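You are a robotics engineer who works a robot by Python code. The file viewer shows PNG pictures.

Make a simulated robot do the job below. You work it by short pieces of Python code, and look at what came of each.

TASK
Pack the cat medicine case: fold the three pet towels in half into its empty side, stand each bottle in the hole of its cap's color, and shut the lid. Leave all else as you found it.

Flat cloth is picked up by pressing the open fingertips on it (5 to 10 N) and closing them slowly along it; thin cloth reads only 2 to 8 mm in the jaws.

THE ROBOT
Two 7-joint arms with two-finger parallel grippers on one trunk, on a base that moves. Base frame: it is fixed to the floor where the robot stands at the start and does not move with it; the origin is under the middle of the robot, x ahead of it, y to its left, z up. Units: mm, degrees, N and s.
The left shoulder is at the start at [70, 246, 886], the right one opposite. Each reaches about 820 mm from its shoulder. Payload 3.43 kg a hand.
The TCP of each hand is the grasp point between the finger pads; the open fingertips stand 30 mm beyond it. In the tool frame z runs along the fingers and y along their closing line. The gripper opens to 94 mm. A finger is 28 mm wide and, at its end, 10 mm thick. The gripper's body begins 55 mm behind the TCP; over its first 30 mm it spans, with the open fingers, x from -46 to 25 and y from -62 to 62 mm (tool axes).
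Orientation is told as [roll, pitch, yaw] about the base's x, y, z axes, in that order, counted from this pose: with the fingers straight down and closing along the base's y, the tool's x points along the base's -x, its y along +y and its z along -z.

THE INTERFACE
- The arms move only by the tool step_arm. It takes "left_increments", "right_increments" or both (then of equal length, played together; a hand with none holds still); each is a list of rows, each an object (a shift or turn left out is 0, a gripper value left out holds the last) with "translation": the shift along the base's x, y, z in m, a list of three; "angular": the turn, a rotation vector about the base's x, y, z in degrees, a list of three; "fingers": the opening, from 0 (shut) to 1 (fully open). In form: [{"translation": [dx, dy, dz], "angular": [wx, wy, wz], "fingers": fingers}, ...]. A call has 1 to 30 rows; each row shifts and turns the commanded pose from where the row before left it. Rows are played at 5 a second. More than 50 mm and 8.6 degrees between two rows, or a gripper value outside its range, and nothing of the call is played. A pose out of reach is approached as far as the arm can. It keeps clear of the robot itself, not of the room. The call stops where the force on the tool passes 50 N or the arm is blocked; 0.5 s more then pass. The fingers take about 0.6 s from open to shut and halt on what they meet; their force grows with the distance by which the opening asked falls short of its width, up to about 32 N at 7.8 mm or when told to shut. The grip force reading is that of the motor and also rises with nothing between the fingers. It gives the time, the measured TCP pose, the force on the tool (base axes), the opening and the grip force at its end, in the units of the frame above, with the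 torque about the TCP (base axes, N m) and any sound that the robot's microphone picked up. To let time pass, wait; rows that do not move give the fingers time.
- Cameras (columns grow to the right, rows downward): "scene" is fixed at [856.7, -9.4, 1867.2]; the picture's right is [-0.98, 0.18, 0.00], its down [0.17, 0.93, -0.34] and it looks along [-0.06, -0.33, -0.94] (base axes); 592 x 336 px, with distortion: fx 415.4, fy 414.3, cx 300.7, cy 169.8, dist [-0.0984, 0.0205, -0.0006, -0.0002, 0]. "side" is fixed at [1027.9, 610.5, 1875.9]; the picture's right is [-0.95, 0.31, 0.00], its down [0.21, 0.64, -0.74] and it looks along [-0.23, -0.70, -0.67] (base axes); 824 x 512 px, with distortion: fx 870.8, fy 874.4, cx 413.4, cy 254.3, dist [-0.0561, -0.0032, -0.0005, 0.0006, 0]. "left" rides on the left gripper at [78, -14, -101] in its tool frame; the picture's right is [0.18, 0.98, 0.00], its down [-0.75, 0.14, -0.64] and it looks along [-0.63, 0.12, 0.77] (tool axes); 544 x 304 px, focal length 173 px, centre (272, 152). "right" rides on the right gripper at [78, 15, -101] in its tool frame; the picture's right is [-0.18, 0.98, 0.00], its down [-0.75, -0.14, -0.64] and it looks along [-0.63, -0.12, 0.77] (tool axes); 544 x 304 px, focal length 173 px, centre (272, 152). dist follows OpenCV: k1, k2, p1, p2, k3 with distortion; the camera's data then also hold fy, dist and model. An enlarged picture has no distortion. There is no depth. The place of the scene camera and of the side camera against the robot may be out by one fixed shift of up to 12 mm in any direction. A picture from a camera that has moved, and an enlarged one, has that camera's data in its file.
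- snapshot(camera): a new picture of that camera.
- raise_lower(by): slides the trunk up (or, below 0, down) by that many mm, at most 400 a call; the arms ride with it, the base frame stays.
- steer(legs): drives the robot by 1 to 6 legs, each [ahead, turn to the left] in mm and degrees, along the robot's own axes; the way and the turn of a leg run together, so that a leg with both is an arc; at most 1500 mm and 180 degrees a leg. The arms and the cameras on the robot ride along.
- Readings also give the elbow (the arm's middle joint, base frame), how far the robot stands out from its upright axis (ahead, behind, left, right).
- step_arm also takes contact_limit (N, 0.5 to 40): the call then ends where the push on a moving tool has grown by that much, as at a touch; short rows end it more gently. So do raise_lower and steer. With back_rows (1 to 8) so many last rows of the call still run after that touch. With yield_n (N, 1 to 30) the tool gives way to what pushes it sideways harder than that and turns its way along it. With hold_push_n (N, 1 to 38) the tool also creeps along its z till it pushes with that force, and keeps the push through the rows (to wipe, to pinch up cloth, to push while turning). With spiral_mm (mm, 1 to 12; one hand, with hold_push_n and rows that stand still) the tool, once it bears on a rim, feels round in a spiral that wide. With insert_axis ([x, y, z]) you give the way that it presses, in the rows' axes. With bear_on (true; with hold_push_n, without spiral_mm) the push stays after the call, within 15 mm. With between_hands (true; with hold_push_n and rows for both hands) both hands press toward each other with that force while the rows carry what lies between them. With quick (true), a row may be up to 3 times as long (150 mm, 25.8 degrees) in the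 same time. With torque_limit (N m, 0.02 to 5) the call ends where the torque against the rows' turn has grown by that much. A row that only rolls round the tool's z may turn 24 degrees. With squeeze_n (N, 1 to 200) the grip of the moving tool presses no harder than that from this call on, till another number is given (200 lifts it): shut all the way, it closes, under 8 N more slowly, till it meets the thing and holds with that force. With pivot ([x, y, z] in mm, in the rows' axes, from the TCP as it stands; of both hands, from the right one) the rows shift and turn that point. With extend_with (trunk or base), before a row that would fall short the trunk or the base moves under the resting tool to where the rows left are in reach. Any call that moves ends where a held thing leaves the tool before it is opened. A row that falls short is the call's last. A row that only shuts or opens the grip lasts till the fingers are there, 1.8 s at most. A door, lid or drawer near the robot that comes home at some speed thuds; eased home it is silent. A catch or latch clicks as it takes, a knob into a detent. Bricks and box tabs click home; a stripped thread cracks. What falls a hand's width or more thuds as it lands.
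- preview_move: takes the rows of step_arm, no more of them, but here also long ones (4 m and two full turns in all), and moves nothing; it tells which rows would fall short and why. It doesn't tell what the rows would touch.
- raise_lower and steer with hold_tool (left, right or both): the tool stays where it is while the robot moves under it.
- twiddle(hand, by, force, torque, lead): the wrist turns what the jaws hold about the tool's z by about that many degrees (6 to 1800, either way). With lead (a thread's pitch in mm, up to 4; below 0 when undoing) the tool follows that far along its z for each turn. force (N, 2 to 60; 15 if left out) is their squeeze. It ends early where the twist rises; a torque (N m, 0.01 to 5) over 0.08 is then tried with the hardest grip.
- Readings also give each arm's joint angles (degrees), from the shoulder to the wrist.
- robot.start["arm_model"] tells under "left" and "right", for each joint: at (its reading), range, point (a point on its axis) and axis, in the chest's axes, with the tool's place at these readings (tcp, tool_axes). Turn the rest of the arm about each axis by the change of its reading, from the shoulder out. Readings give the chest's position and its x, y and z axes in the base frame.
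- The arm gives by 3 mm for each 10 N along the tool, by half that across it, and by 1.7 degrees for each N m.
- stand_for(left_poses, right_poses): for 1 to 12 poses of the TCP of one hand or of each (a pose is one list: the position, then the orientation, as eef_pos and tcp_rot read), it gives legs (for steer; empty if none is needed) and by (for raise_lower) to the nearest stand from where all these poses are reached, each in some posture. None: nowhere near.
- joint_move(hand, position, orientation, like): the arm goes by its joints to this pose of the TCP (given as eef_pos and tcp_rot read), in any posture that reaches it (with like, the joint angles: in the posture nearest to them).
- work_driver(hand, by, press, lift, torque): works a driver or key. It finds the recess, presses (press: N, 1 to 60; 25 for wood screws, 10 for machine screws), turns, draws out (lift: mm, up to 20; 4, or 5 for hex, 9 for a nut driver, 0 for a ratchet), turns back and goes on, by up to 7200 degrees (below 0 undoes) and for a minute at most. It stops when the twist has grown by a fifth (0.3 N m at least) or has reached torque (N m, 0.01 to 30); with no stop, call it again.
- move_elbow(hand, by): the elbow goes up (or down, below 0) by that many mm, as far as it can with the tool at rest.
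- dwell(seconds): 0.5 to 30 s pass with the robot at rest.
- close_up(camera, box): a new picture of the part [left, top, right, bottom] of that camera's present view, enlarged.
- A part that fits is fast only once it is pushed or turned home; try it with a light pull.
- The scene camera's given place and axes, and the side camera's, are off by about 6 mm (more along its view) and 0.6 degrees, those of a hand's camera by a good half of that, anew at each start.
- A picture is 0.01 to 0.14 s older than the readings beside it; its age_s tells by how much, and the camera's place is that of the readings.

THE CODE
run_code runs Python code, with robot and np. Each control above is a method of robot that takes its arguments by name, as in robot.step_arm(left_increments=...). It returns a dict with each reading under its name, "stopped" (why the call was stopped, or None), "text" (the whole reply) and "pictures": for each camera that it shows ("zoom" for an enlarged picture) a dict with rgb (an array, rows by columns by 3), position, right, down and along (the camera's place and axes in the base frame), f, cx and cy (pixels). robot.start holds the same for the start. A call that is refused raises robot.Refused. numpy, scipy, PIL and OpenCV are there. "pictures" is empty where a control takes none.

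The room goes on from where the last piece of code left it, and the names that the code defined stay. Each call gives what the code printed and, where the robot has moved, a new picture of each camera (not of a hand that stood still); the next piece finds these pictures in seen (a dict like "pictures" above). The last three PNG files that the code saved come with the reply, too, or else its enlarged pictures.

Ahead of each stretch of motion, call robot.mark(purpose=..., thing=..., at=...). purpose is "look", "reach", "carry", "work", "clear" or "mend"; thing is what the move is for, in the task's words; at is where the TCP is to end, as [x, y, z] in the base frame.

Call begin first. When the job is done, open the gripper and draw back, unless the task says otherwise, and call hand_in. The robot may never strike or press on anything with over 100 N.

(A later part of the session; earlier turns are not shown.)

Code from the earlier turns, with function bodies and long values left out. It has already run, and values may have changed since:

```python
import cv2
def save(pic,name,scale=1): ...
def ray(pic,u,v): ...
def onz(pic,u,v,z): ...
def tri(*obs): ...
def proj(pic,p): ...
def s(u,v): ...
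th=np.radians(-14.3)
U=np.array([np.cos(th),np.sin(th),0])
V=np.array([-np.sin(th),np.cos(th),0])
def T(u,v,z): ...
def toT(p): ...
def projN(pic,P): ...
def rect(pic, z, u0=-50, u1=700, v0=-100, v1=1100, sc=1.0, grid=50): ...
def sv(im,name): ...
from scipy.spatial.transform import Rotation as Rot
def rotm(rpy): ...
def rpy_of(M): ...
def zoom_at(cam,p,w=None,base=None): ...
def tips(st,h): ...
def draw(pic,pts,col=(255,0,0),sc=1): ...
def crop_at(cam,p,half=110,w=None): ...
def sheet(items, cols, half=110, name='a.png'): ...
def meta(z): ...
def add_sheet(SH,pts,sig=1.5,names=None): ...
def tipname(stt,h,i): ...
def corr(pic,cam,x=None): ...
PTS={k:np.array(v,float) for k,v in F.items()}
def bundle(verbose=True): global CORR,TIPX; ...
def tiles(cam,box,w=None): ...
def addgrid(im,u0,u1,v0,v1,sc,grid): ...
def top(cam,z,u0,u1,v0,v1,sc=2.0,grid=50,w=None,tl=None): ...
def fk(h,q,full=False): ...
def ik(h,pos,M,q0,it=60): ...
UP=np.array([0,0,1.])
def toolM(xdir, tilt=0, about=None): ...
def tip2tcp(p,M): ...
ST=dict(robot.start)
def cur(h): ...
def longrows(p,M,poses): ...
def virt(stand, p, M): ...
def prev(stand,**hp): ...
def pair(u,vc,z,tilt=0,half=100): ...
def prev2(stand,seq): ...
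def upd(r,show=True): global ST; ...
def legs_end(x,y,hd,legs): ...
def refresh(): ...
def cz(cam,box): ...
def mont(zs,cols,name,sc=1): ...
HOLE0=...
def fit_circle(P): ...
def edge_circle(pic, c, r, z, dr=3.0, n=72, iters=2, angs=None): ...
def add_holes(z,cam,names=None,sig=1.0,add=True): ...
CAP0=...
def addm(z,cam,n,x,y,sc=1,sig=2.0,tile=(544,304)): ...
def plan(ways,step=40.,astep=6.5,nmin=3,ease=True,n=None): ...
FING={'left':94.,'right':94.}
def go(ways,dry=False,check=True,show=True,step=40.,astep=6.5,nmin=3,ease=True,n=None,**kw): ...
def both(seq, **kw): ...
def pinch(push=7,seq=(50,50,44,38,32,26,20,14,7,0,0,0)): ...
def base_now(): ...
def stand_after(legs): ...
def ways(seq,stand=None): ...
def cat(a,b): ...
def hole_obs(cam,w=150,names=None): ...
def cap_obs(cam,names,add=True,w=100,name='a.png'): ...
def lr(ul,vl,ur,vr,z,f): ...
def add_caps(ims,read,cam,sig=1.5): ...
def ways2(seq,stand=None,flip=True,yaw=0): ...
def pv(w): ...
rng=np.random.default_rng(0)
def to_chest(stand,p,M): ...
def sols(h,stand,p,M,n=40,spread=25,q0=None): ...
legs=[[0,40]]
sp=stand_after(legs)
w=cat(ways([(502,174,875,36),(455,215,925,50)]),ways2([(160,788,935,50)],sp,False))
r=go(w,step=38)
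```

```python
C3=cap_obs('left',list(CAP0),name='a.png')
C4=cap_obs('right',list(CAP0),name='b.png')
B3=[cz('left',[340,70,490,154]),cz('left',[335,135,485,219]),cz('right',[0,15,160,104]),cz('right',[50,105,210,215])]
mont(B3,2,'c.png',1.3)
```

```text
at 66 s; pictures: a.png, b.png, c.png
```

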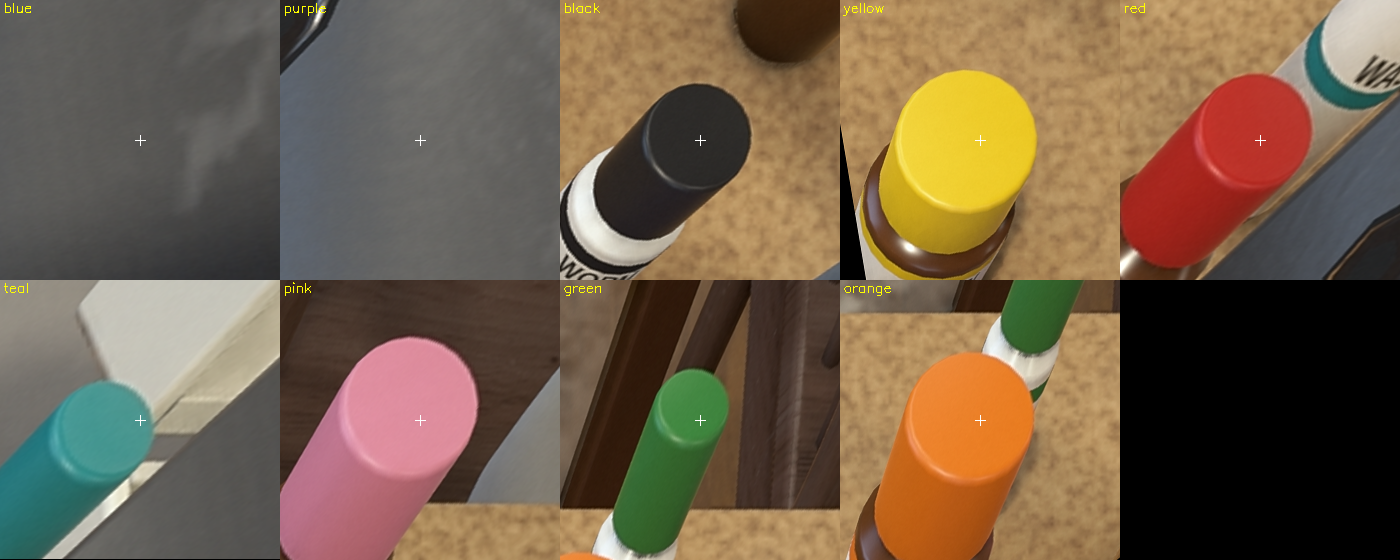

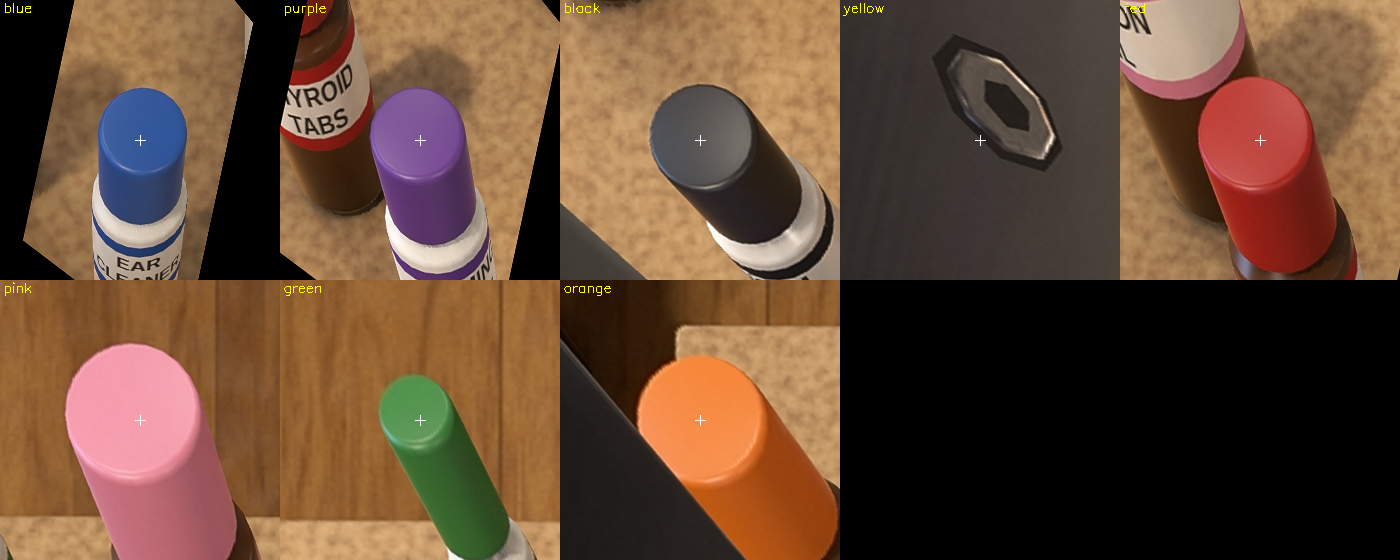

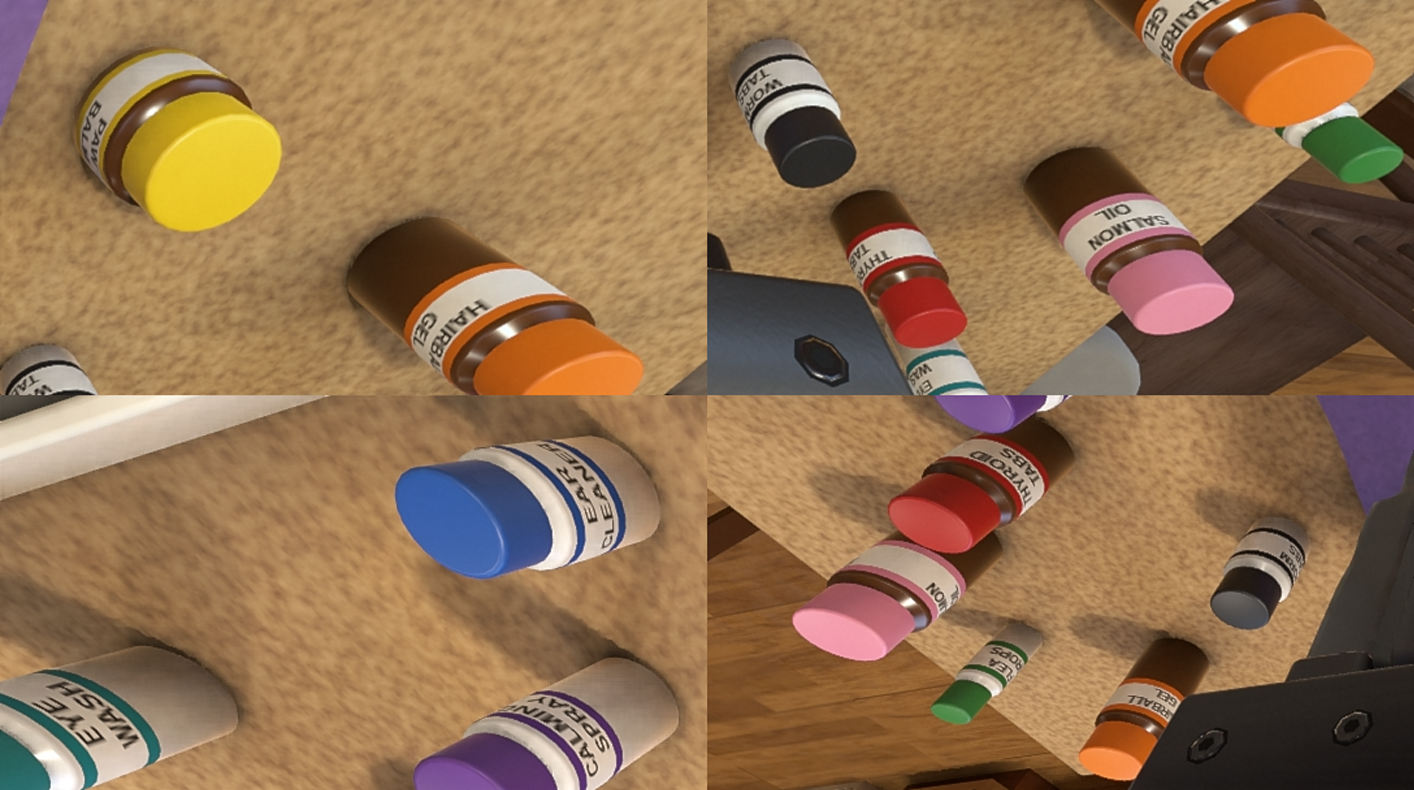

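```python
add_caps(C3,{'black':(698,136),'yellow':(966,140),'red':(1254,131),'teal':(105,429),'pink':(410,407),'green':(693,406),'orange':(969,416)},'left')
add_caps(C4,{'blue':(143,130),'purple':(416,133),'black':(702,136),'red':(1254,132),'pink':(132,410),'green':(414,410),'orange':(701,418)},'right')
bundle()
robot.mark(purpose='reach',thing='purple pet towel',at=T(150,788,835).tolist())
r=go(lr(148.5,888,152.5,688,813,50),step=30)
if r is not None:
    r=go(lr(148.5,888,152.5,688,801,50),n=3,ease=False,contact_limit=4)
if r is not None:
    robot.mark(purpose='work',thing='purple pet towel',at=T(150,788,833).tolist())
    pinch()
```

```text
scene [4.45, 4.28, 7.54, -0.07, 0.19, 0.1]
side [-2.68, 10.36, 0.68, 0.05, 0.46, 0.09]
left [8.15, 0.35, -0.67, 0.04, 0.07, 0.17]
right [-1.1, 3.66, -2.79, 0.25, -0.15, 0.38]
tip [-0.3  0.7  0.1] rms 0.44733509477021677
bad left c_pink [2.2 3. ]
cFR [ 982.  -518.2  842.6] [552.1   8.4 842.6]
cNR [ 773.5 -464.8  842. ] [336.8   8.7 842. ]
c_black [975.1 271.4 856.8] [350.3 771.9 856.8]
c_blue [909.  104.7 864.6] [327.5 594.  864.6]
c_green [1172.1  256.8  860.7] [544.8 806.3 860.7]
c_orange [1102.5  315.1  878.6] [463.  845.7 878.6]
c_pink [1129.   192.3  874.6] [519.  733.2 874.6]
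c_purple [955.8 149.  880.2] [361.8 648.4 880.2]
c_red [1040.5  174.3  866.4] [437.7 693.9 866.4]
c_teal [1091.1   78.3  873.2] [510.5 613.3 873.2]
c_yellow [987.3 382.7 850. ] [334.7 882.7 850. ]
gFL [ 797.2 -173.5  811.2] [287.8 296.8 811.2]
gFR [ 734.1 -423.9  804.2] [288.5  38.5 804.2]
gNL [ 535.3 -100.9  805.6] [ 16.1 302.4 805.6]
gNR [ 471.1 -352.6  805.2] [ 16.   42.7 805.2]
h_black [ 904.9 -123.5  829.6] [379.8 371.9 829.6]
h_blue [1068.8  -17.1  829.7] [512.4 515.4 829.7]
h_green [986.8 -70.3 829.7] [446.1 443.6 829.7]
h_orange [1050.7  -86.8  829.7] [512.1 443.4 829.7]
h_pink [922.9 -53.8 829.6] [380.  443.8 829.6]
h_purple [940.9  16.  829.6] [380.2 515.9 829.6]
h_red [ 968.8 -140.   829.6] [445.8 371.6 829.6]
h_teal [1032.7 -156.6  829.7] [511.8 371.4 829.7]
h_yellow [1004.9   -0.6  829.6] [446.4 515.7 829.6]
wFR [ 806.4 -127.   804.2] [285.3 344.1 804.2]
wNL [618.5 202.1 805.4] [ 21.9 616.6 805.4]
wNR [545.3 -47.1 804.2] [ 12.5 357.1 804.2]
stopped: None | t 68.3
  left tcpT [148.4 888.2 843.2] tipT [148.4 888.2 813.2] rot [0.0, 0.1, -103.2] F [-0.7, 0.2, 0.3] w 50.2 g 0.1 q [123.1, 69.9, 41.8, 114.1, -62.6, -83.6, -52.1] elb [-166.3  927.7 1144. ]
  right tcpT [152.1 688.1 842.6] tipT [152.1 688.  812.6] rot [0.0, 0.2, 76.9] F [-0.4, 0.1, 0.7] w 50.4 g 0.1 q [78.0, -7.3, 89.5, 85.5, 42.7, 109.7, 172.7] elb [ 290.5  382.6 1039. ]
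  base [-103.6  387.6 1097.8] 26.2
   ["left joints allow a turn about the tool's z of: [120.0, -320.0]", "right joints allow a turn about the tool's z of: [40.0, -350.0]"]
stopped: stopped in row 3 (left hand): the force on the tool changed by as much as was asked; the commanded pose now lies on the row's line, as far along as the tool got | t 69.7
  left tcpT [148.6 887.5 834.8] tipT [148.6 887.6 804.8] rot [0.0, 0.1, -103.1] F [0.4, -1.0, 2.3] w 50.2 g 0.0 q [119.9, 70.2, 44.1, 113.8, -64.0, -83.3, -51.9] elb [-164.6  929.1 1136.9]
  right tcpT [152.1 688.3 834.9] tipT [152.1 688.3 804.9] rot [0.1, 0.0, 77.0] F [0.5, 0.1, 2.0] w 50.4 g 0.2 q [76.2, -7.3, 89.8, 85.1, 40.7, 110.1, 171.9] elb [ 288.8  381.1 1030. ]
  base [-103.6  387.6 1097. ] 26.2
   ["left joints allow a turn about the tool's z of: [120.0, -320.0]", "right joints allow a turn about the tool's z of: [40.0, -350.0]", "stopped in row 3 (left hand): the force on the tool changed by as much as was asked; the commanded pose now lies on the row's line, as far along as the tool got"]
stopped: None | t 77.2
  left tcpT [148.6 887.3 834.5] tipT [148.9 887.4 804.5] rot [0.4, 0.1, -103.2] F [1.3, -0.8, 7.4] w 8.0 g 4.1 q [120.1, 70.4, 43.8, 114.0, -64.5, -82.6, -52.3] elb [-166.5  928.6 1137. ]
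  right tcpT [151.9 688.1 833.9] tipT [151.9 688.3 803.9] rot [0.0, -0.2, 76.8] F [0.8, 0.8, 6.7] w 6.6 g 7.3 q [76.0, -7.3, 89.8, 85.1, 40.6, 109.8, 172.2] elb [ 287.8  380.9 1028. ]
  base [-103.6  387.6 1097.1] 26.2
   ["left joints allow a turn about the tool's z of: [120.0, -330.0]", "right joints allow a turn about the tool's z of: [40.0, -350.0]"]
at 77 s; pictures: scene, right, left, side
```

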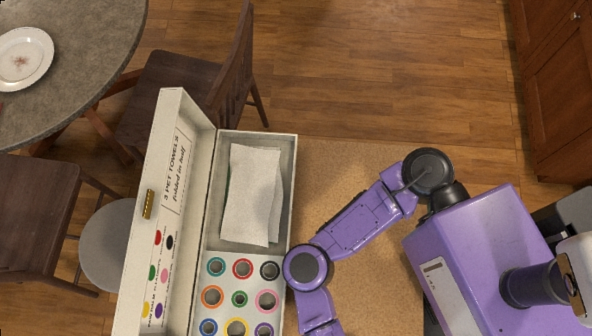

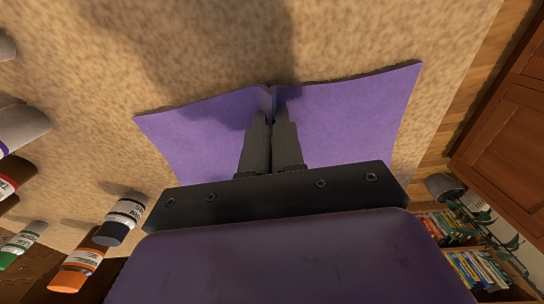

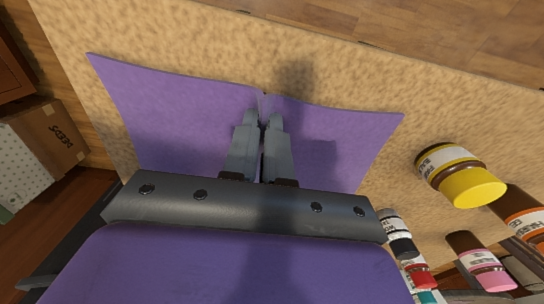

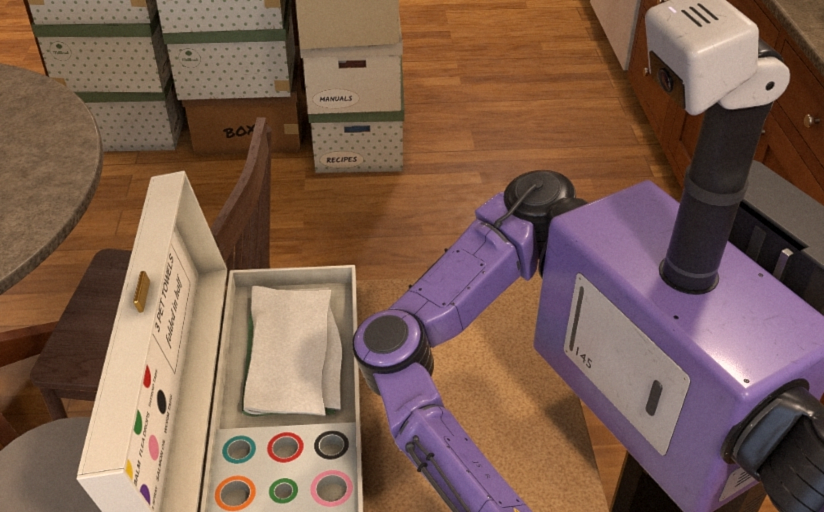

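```python
legs=[[0,-38.5]];sc_=stand_after(legs);print(sc_)
w=cat(cat(lr(149,886,152,686,850,0),lr(147,870,156,670,935,0)),ways([(200,240,962,0)],sc_))
print([toT(w[h][-1][0]) for h in w])
robot.mark(purpose='carry',thing='purple pet towel',at=T(494,175,868).tolist())
r=go(w,step=26,astep=5)
if r is not None and not r['stopped']:
    upd(robot.steer(legs=legs))
    refresh()
    mont([cz('left',[170,20,370,190]),cz('right',[170,20,370,190])],2,'c.png',1.3)
```

```text
(np.float64(-103.55347626883608), np.float64(387.6329159819114), np.float64(-12.299999999999997), 1097.1)
[array([166.1, 540. , 992. ]), array([290.6, 383.5, 992. ])]
stopped: None | t 81.8
  left tcpT [165.6 540.3 987.9] tipT [165.4 540.1 957.9] rot [-0.6, -0.1, -65.9] F [0.2, -0.9, -0.5] w 4.4 g 28.7 q [142.2, 20.1, 64.3, 125.8, -27.3, -74.2, 26.3] elb [ -17.5  789.1 1312. ]
  right tcpT [291.  383.8 987.7] tipT [291.  383.8 957.7] rot [0.0, 0.0, 113.9] F [-0.9, 1.4, -0.5] w 6.0 g 4.7 q [95.0, 61.9, 101.2, 134.8, 59.9, 123.4, 109.6] elb [ 323.5   54.6 1117. ]
  base [-103.6  387.6 1097.4] 26.2
   ["left joints allow a turn about the tool's z of: [270.0, -180.0]", "right joints allow a turn about the tool's z of: [90.0, -280.0]"]
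stopped: None | t 84.3
  left tcpT [202.9 344.8 987.7] tipT [202.6 344.7 957.7] rot [-0.6, -0.1, -103.5] F [-0.1, -0.9, -0.2] w 4.4 g 28.0 q [142.3, 20.1, 64.1, 125.7, -27.3, -74.1, 26.4] elb [ 210.4  652.2 1312. ]
  right tcpT [204.9 143.6 988.3] tipT [204.8 143.6 958.3] rot [0.1, 0.0, 75.9] F [0.2, 1.3, -0.2] w 6.0 g 4.4 q [95.1, 61.9, 101.2, 134.7, 60.0, 123.4, 109.4] elb [  27.3 -135.5 1118. ]
  base [-102.3  388.5 1097.4] -11.7
at 85 s; pictures: scene, right, left, side, c.png
```

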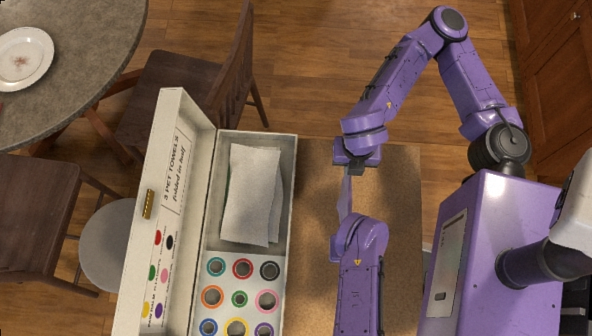

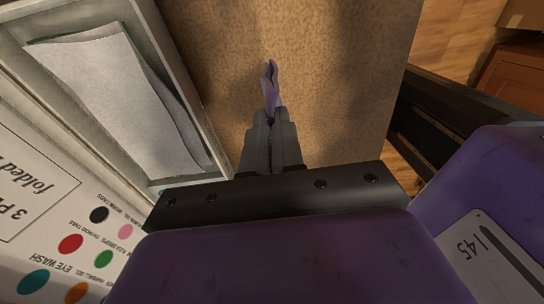

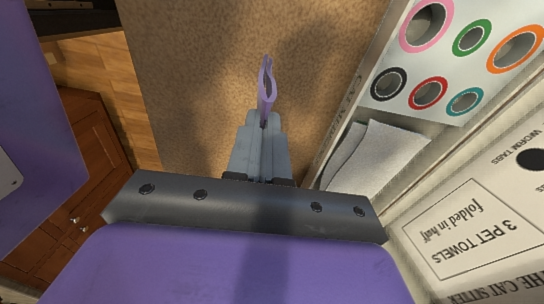

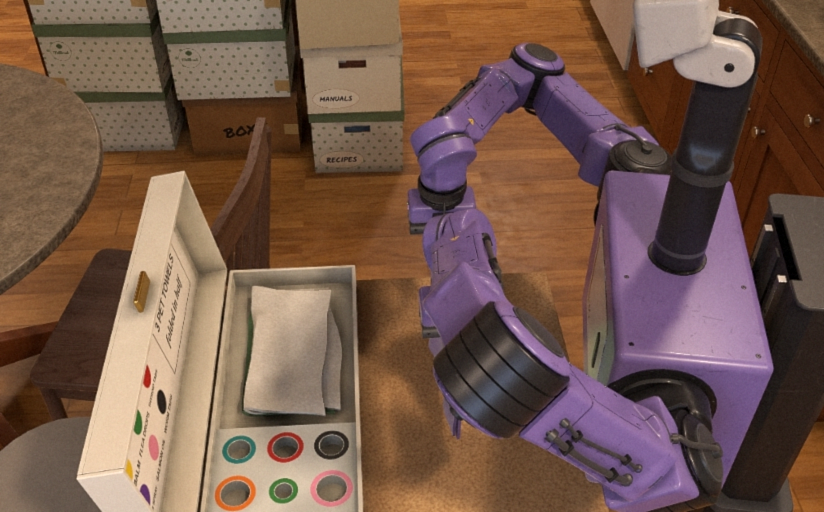

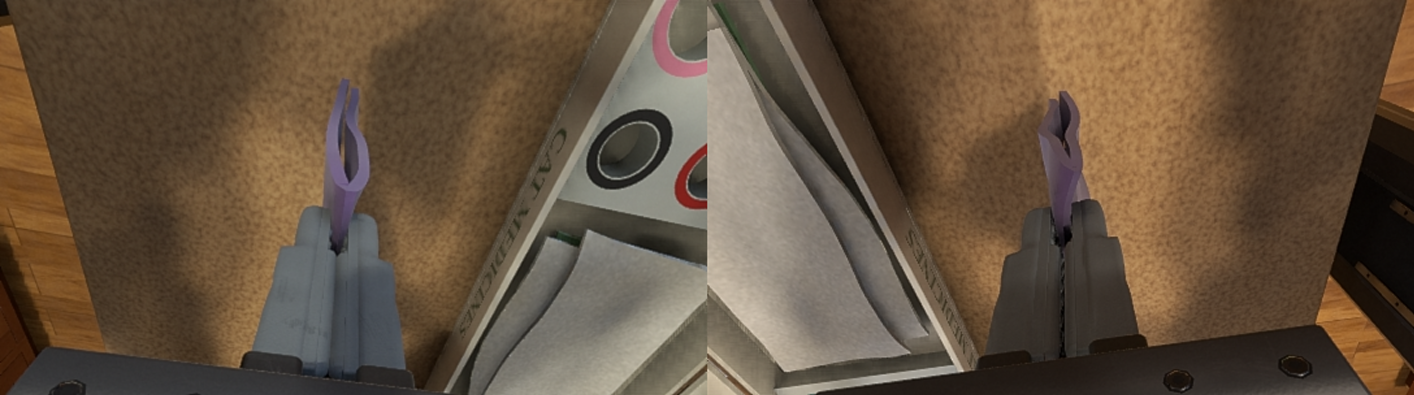

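```python
r=both([(325,180,945,0),(420,174,904,0),(466,174,867,0),(495,174,839,0)],step=20)
refresh()
a=zoom_at('side',T(450,200,830),w=240);b=zoom_at('scene',T(450,170,830),w=220)
save(a,'a.png',1.3);save(b,'b.png',1.5)
mont([cz('left',[60,20,400,210]),cz('right',[150,20,490,210])],2,'c.png',1.3)
```

```text
stopped: None | t 89.4
  left tcpT [494.4 274.1 869.7] tipT [494.3 274.2 839.7] rot [-0.2, 0.2, -104.3] F [-1.2, -0.4, 1.7] w 4.4 g 28.2 q [102.5, -2.1, 55.2, 50.6, -31.3, -86.8, -9.6] elb [ 289.4  524.7 1144. ]
  right tcpT [494.3  74.  869.4] tipT [494.2  74.  839.4] rot [0.2, 0.0, 75.9] F [-0.6, 1.1, 0.9] w 5.8 g 4.8 q [86.6, 24.0, 89.3, 55.1, 55.7, 104.9, 76.4] elb [ 170.8  -10.1 1081. ]
  base [-102.3  388.5 1097.5] -11.6
   ["left joints allow a turn about the tool's z of: [170.0, -200.0]", "right joints allow a turn about the tool's z of: [100.0, -250.0]"]
at 89 s; pictures: scene, right, left, side, a.png, b.png, c.png
```

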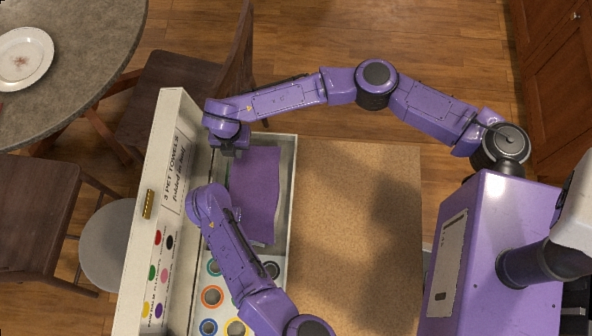

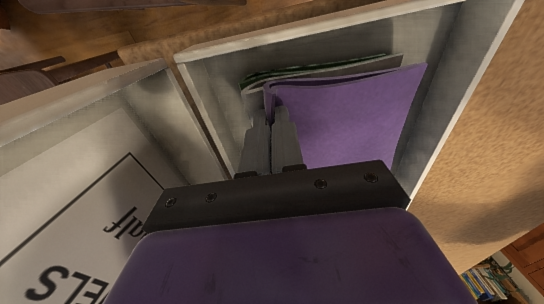

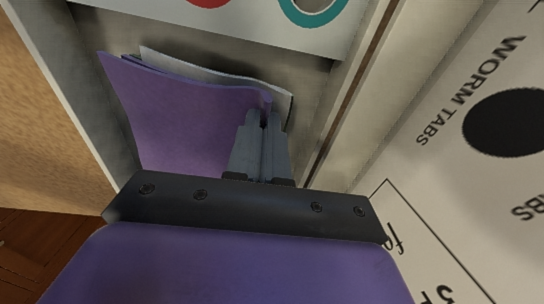

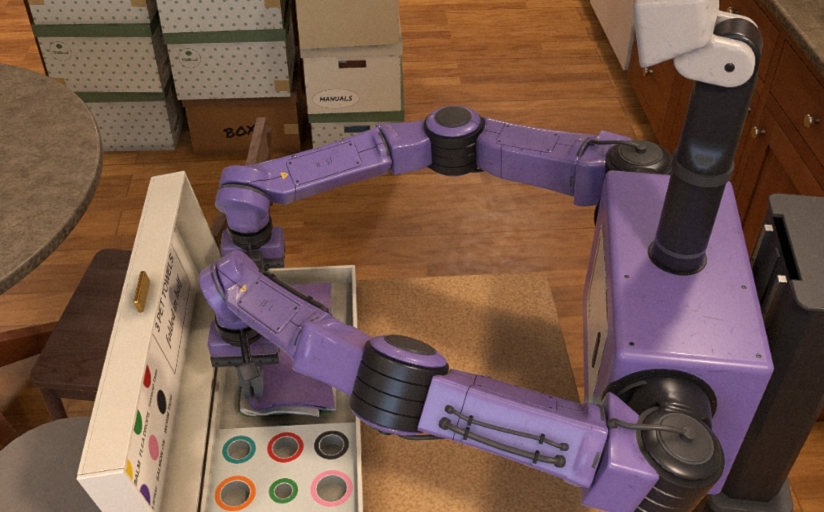

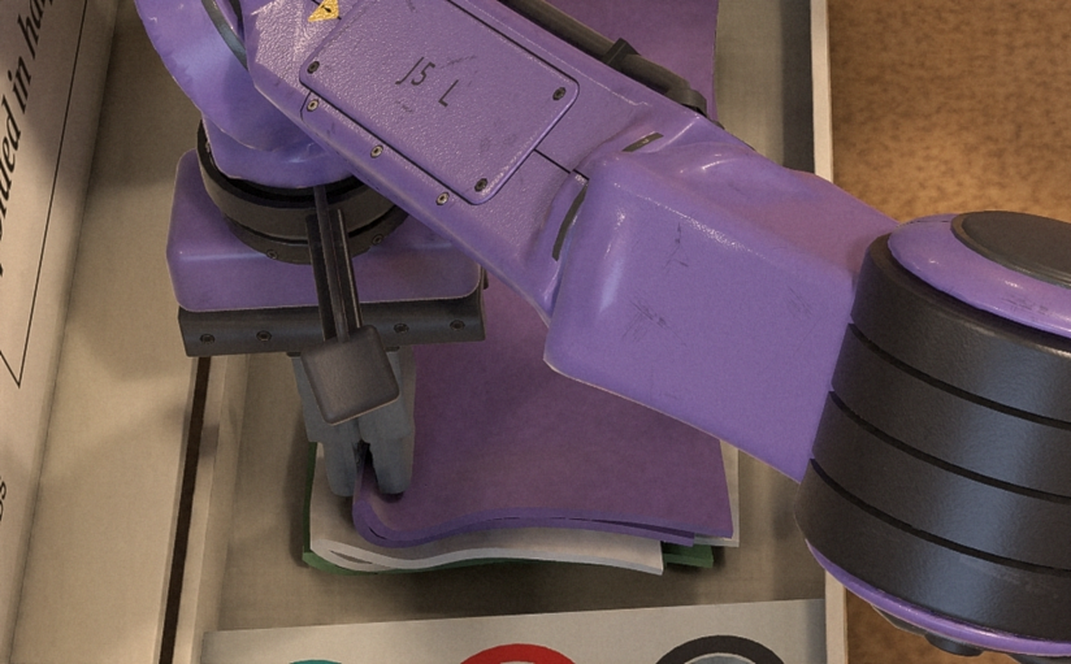

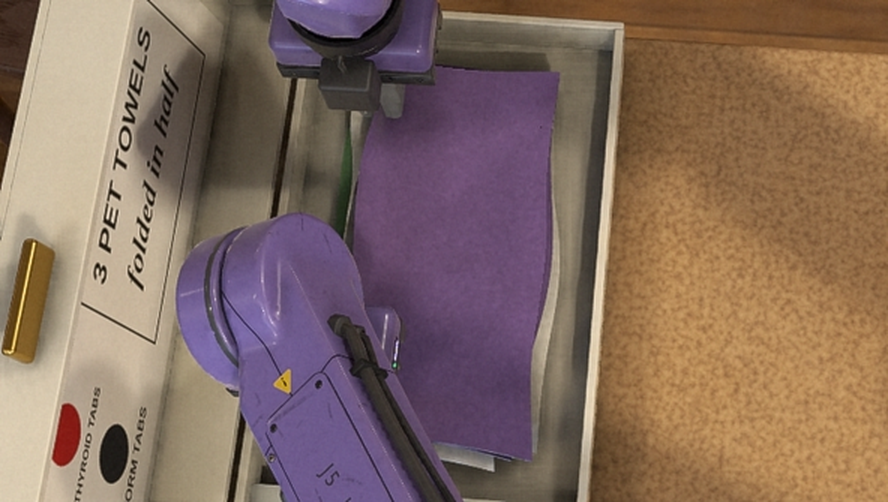

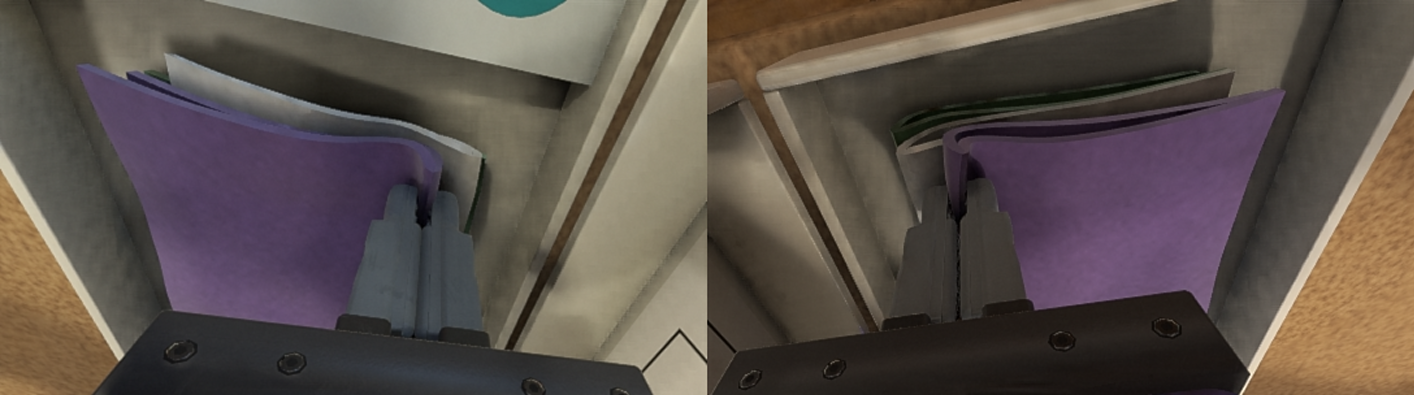

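```python
CAPD={'blue':21.5,'purple':23.2,'black':26,'yellow':35,'red':28.3,'teal':24.5,'pink':34,'green':17.5,'orange':32}
MB=toolM(V)
def tp(u,v,z,f=None,M=None):
    M=MB if M is None else M
    return (tip2tcp(T(u,v,z),M),M,f)
def cap(n): return toT(PTS['c_'+n])
def hole(n): return toT(PTS['h_'+n])
robot.mark(purpose='clear',thing='purple pet towel',at=T(503,174,915).tolist())
r=both([(504,174,841,30)],n=3,ease=False,show=False)
u,v,z=cap('teal');MR=toolM(-V)
robot.mark(purpose='reach',thing='teal bottle',at=T(u,v,z+16).tolist())
w={'left':[tp(502,276,885,36),tp(490,340,925,40),tp(500,550,925,40),tp(u,v,z+18,40)],
   'right':[tp(502,74,885,36,MR),tp(450,74,925,40,MR),tp(290,90,940,40,MR),tp(240,100,945,40,MR)]}
r=go(w,step=38)
refresh()
sv(top('scene',832,320,570,0,350,3),'a.png');save(zoom_at('side',T(450,200,830),w=200),'b.png',1.3)
C5=cap_obs('left',list(CAP0),name='c.png')
```

```text
stopped: None | t 93.7
  left tcpT [509.7 613.2 920.9] tipT [509.6 613.2 890.9] rot [-0.2, -0.1, -104.3] F [-0.2, -0.6, 0.3] w 39.4 g 0.0 q [122.0, 51.4, 47.3, 87.2, -42.5, -89.9, -26.2] elb [ 234.3  789.3 1186. ]
  right tcpT [239.7 100.4 975.1] tipT [239.7 100.4 945.1] rot [0.0, 0.1, 75.6] F [-0.1, 0.2, 0.1] w 39.8 g 0.1 q [96.0, 65.4, 96.1, 127.9, 57.8, 120.6, 100.6] elb [  11.3 -141.6 1117. ]
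  base [-102.3  388.5 1098. ] -11.6
   ["left joints allow a turn about the tool's z of: [160.0, -260.0]", "right joints allow a turn about the tool's z of: [100.0, -280.0]"]
at 94 s; pictures: scene, right, left, side, a.png, b.png, c.png
```

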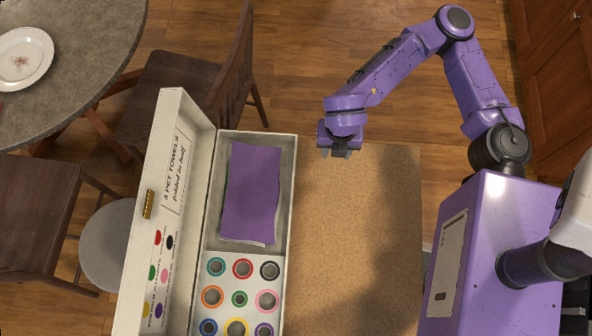

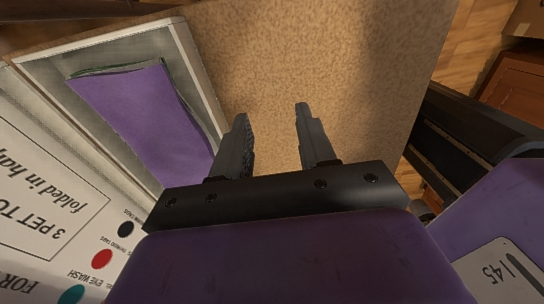

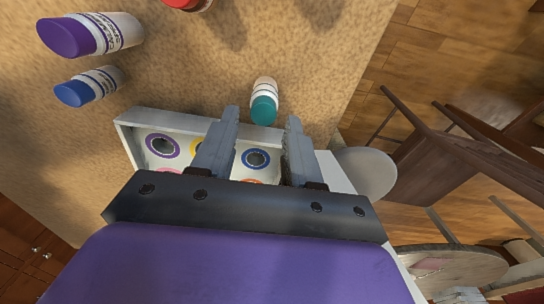

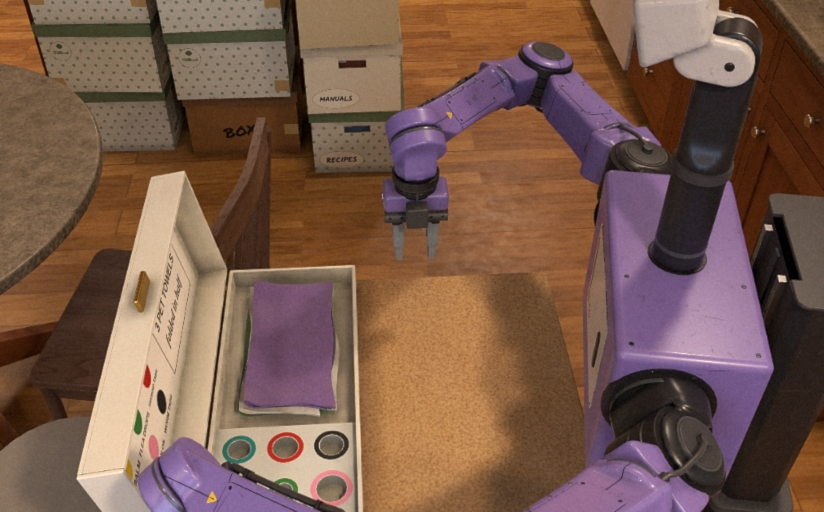

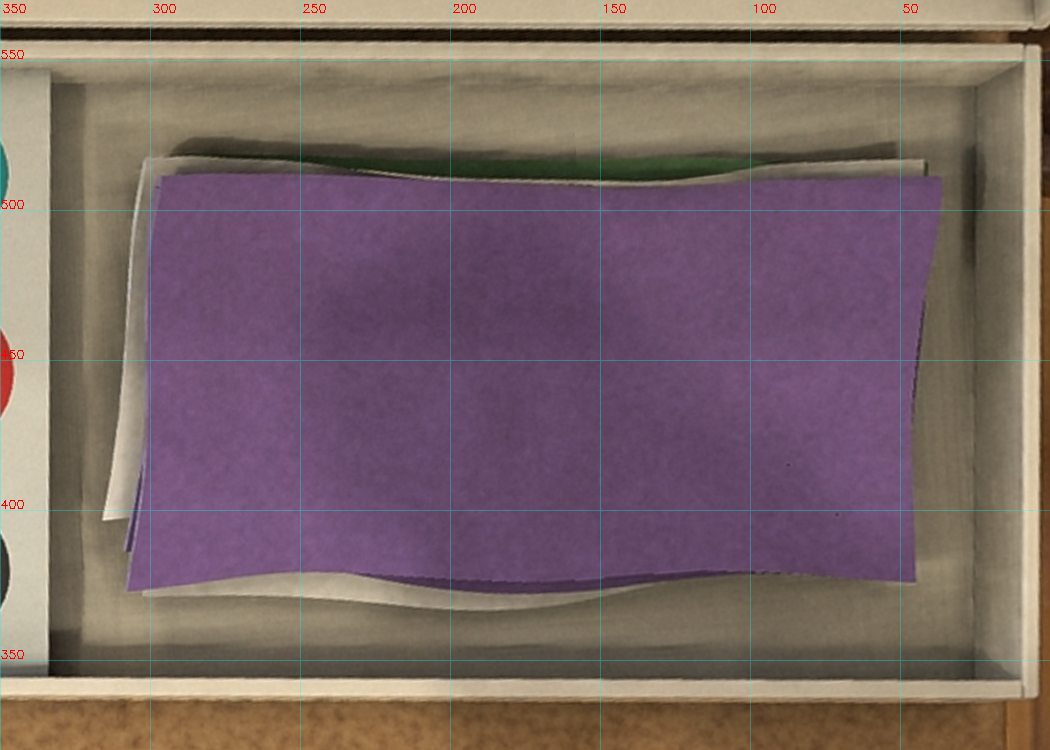

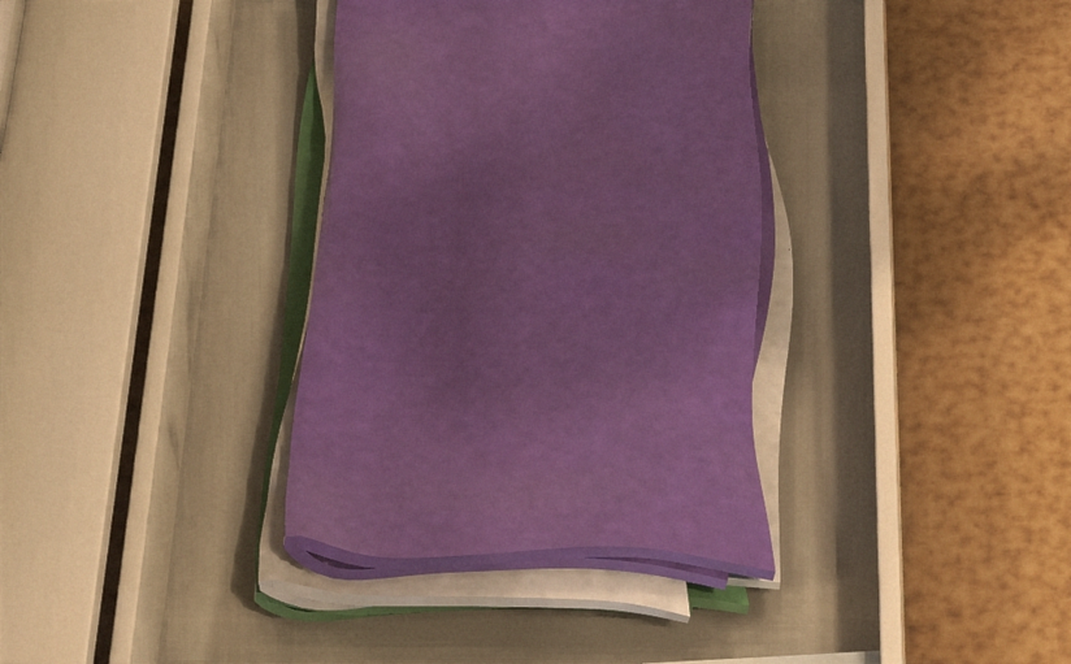

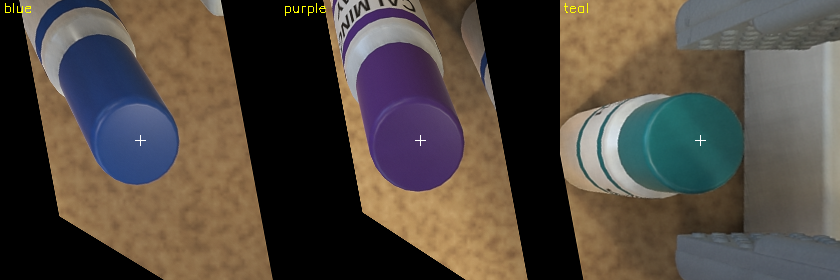

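```python
add_caps(C5,{'blue':(137,143),'purple':(417,145),'teal':(693,143)},'left')
hole_obs('left',140,['purple','blue'])
bundle(False)
for n in CAP0: print(n,cap(n),hole(n))
GD=15 # fingertips below cap top
HELD={}
def pick(n):
    u,v,z=cap(n)
    robot.mark(purpose='reach',thing=n+' bottle',at=T(u,v,z-GD+30).tolist())
    r=go({'left':[tp(u,v,z-GD)]},step=14,show=False)
    if r is None or r['stopped']: print('problem',r and r['text']);return False
    d=CAPD[n]
    upd(robot.step_arm(left_increments=[{'fingers':(d+5)/94},{'fingers':(d-1)/94},{'fingers':(d-8)/94},{}]),False);FING['left']=d-8
    p,M=cur('left');t=toT(p+30*M[:,2]);HELD.update(n=n,dv=v-t[1],zt=t[2])
    print('gripped',n,'tip',t,'w',ST['left_grip_width'],'g',ST['left_grasp_force'],'F',ST['left_force'],ST['stopped'])
    return abs(ST['left_grip_width']-d+1)<4
ZT=801.
def carry(n,clear=900,gap=8):
    u,v,z=cap(n);hu,hv,hz=hole(n);L=HELD['zt']-ZT;hv-=HELD['dv']
    robot.mark(purpose='carry',thing=n+' bottle',at=T(hu,hv,807+L+30).tolist())
    d=np.array([hu-u,hv-v]);D=np.linalg.norm(d);e=d/D;k=min(35,D*0.25)
    w=[tp(u,v-HELD['dv'],ZT+L+(clear-ZT)*0.7),tp(u+e[0]*k,v+e[1]*k,clear+L),tp(hu-e[0]*k,hv-e[1]*k,clear+L),tp(hu,hv,L+hz+gap+(clear-hz-gap)*0.5),tp(hu,hv,hz+gap+L)]
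    return go({'left':w},step=32)
def look_in(n):
    refresh()
    p,M=cur('left');h=PTS['h_'+n]
    mont([zoom_at('left',h+UP*20,w=170),zoom_at('scene',h+UP*10,w=99)],2,'a.png',1.3)
    save(zoom_at('side',h+UP*15),'b.png')
if pick('teal'):
    carry('teal',clear=875);look_in('teal')
```

```text
left purple [379.6 516.8  23. ] 1.0
left blue [511.6 516.3  22. ] 1.0
blue [327.1 594.2 864.7] [512.  515.7 829.5]
purple [361.1 648.5 880.5] [379.9 516.2 829.4]
black [349.9 772.1 856.8] [379.6 372.1 829.5]
yellow [334.3 882.8 850.3] [446.  515.9 829.6]
red [437.5 694.2 866.3] [445.6 371.9 829.5]
teal [510.2 614.  872.8] [511.6 371.7 829.5]
pink [518.7 733.5 874.5] [379.8 444.1 829.5]
green [544.3 806.6 860.6] [445.8 443.9 829.5]
orange [462.5 845.8 878.5] [511.8 443.7 829.6]
gripped teal tip [510.8 614.2 858.2] w 24.2 g 31.3 F [-0.1, -0.2, 0.4] None
stopped: None | t 100.0
  left tcpT [512.2 371.6 924.5] tipT [512.1 371.6 894.5] rot [-0.2, 0.0, -104.3] F [0.1, -0.9, -0.3] w 24.0 g 31.3 q [112.1, 15.4, 55.4, 67.2, -32.0, -88.7, -11.7] elb [ 293.3  614.5 1190. ]
  right tcpT [240.1 100.1 974.8] tipT [240.1 100.1 944.8] rot [0.0, 0.0, 75.6] F [-0.6, 0.2, 0.1] w 39.8 g 0.0 q [96.0, 65.3, 96.1, 127.8, 57.8, 120.6, 100.5] elb [  12.3 -141.3 1116. ]
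  base [-102.3  388.5 1097.7] -11.6
   ["left joints allow a turn about the tool's z of: [180.0, -220.0]"]
at 100 s; pictures: scene, left, side, a.png, b.png
```

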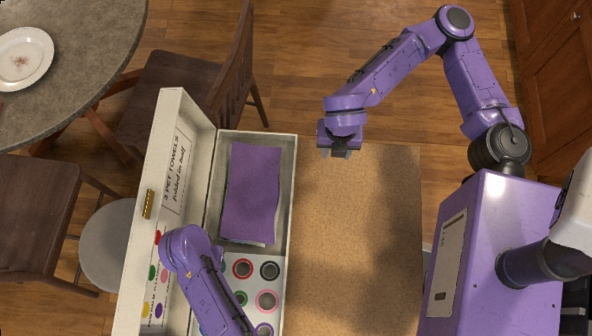

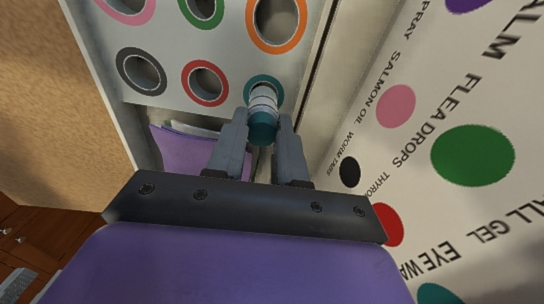

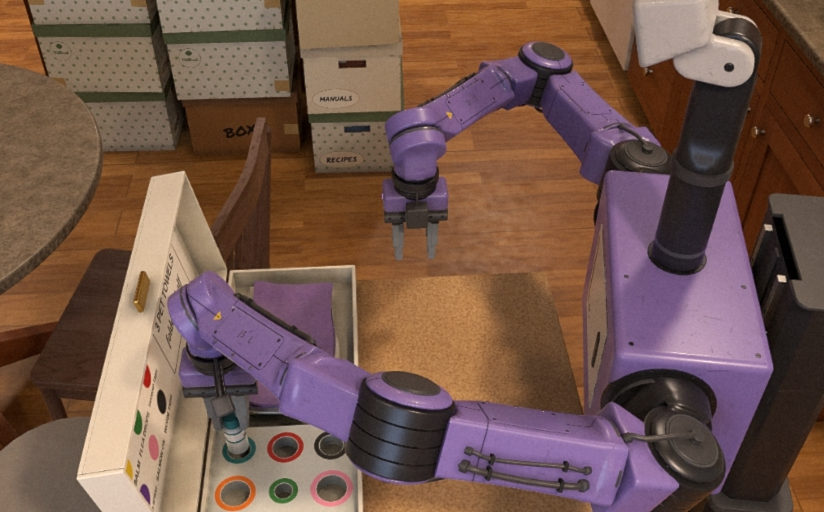

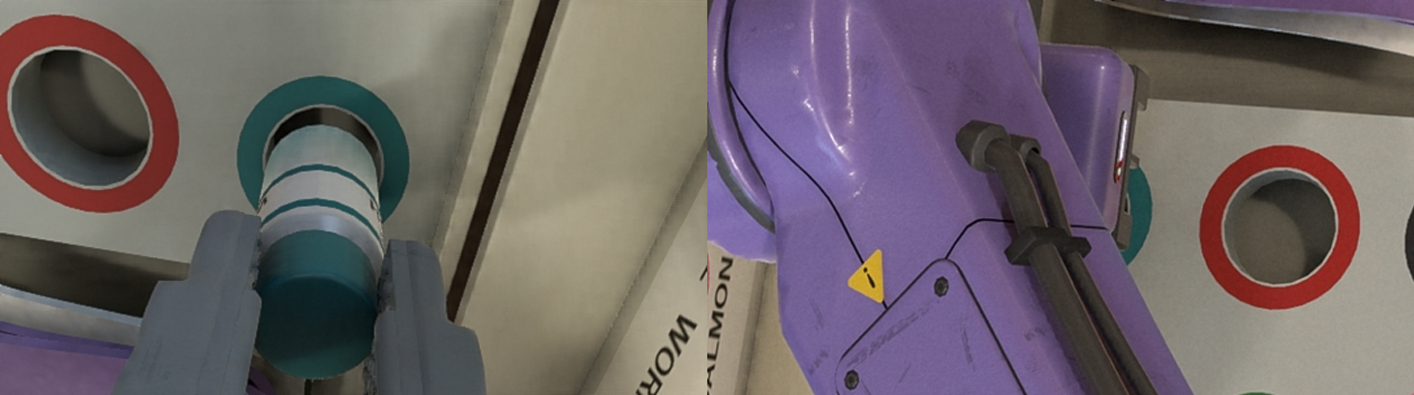

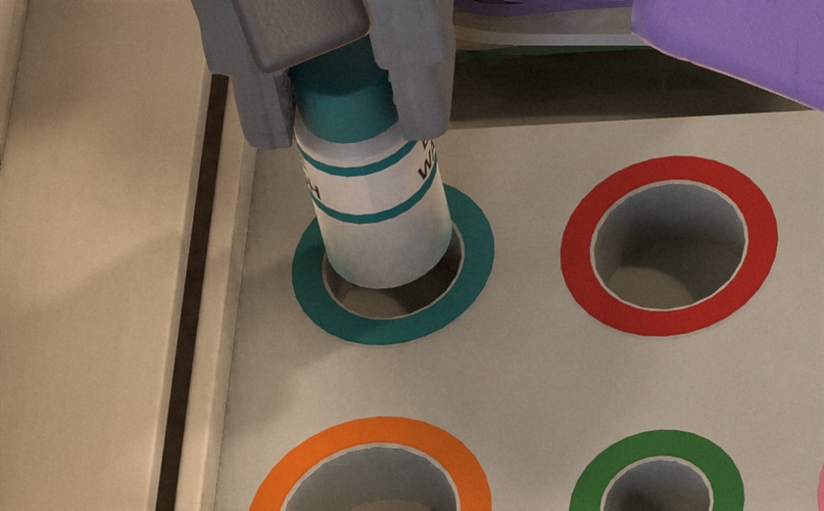

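```python
def bottom_overlay(n,cams=('left','side'),name='a.png'):
    p,M=cur('left');t=toT(p+30*M[:,2]);L=HELD['zt']-ZT;rad=HOLE0[n][2]/2-2
    c=T(t[0],t[1]+HELD['dv'],t[2]-L);ims=[]
    for cam in cams:
        z=corr(zoom_at(cam,c,w=110 if cam=='left' else None),cam)
        im=cv2.resize(np.asarray(z['rgb']).astype(np.uint8),None,fx=700/z['rgb'].shape[1],fy=700/z['rgb'].shape[1],interpolation=cv2.INTER_CUBIC);k=700/z['rgb'].shape[1]
        for a in np.linspace(0,2*np.pi,36,endpoint=False):
            q=proj(z,c+rad*(U*np.cos(a)+V*np.sin(a)))*k;cv2.circle(im,(int(q[0]),int(q[1])),1,(255,0,255),-1)
        ims.append(im[:390])
    sv(np.hstack(ims),name)
bottom_overlay('teal')
def insert(n,zb=803.):
    hu,hv,hz=hole(n);L=HELD['zt']-ZT
    r=go({'left':[tp(hu,hv-HELD['dv'],zb+L)]},n=7,ease=False,contact_limit=4,show=False)
    p,M=cur('left');t=toT(p+30*M[:,2]);print('insert',n,'tip',t,'bottom z',round(t[2]-L,1),'F',ST['left_force'],'w',ST['left_grip_width'],r['stopped'])
    return t[2]-L<811
ok=insert('teal')
```

```text
insert teal tip [511.6 371.8 866.2] bottom z 809.0 F [-0.1, 0.0, 0.6] w 24.0 stopped in row 7 (left hand): the force on the tool changed by as much as was asked; the commanded pose now lies on the row's line, as far along as the tool got
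at 102 s; pictures: scene, left, side, a.png
```

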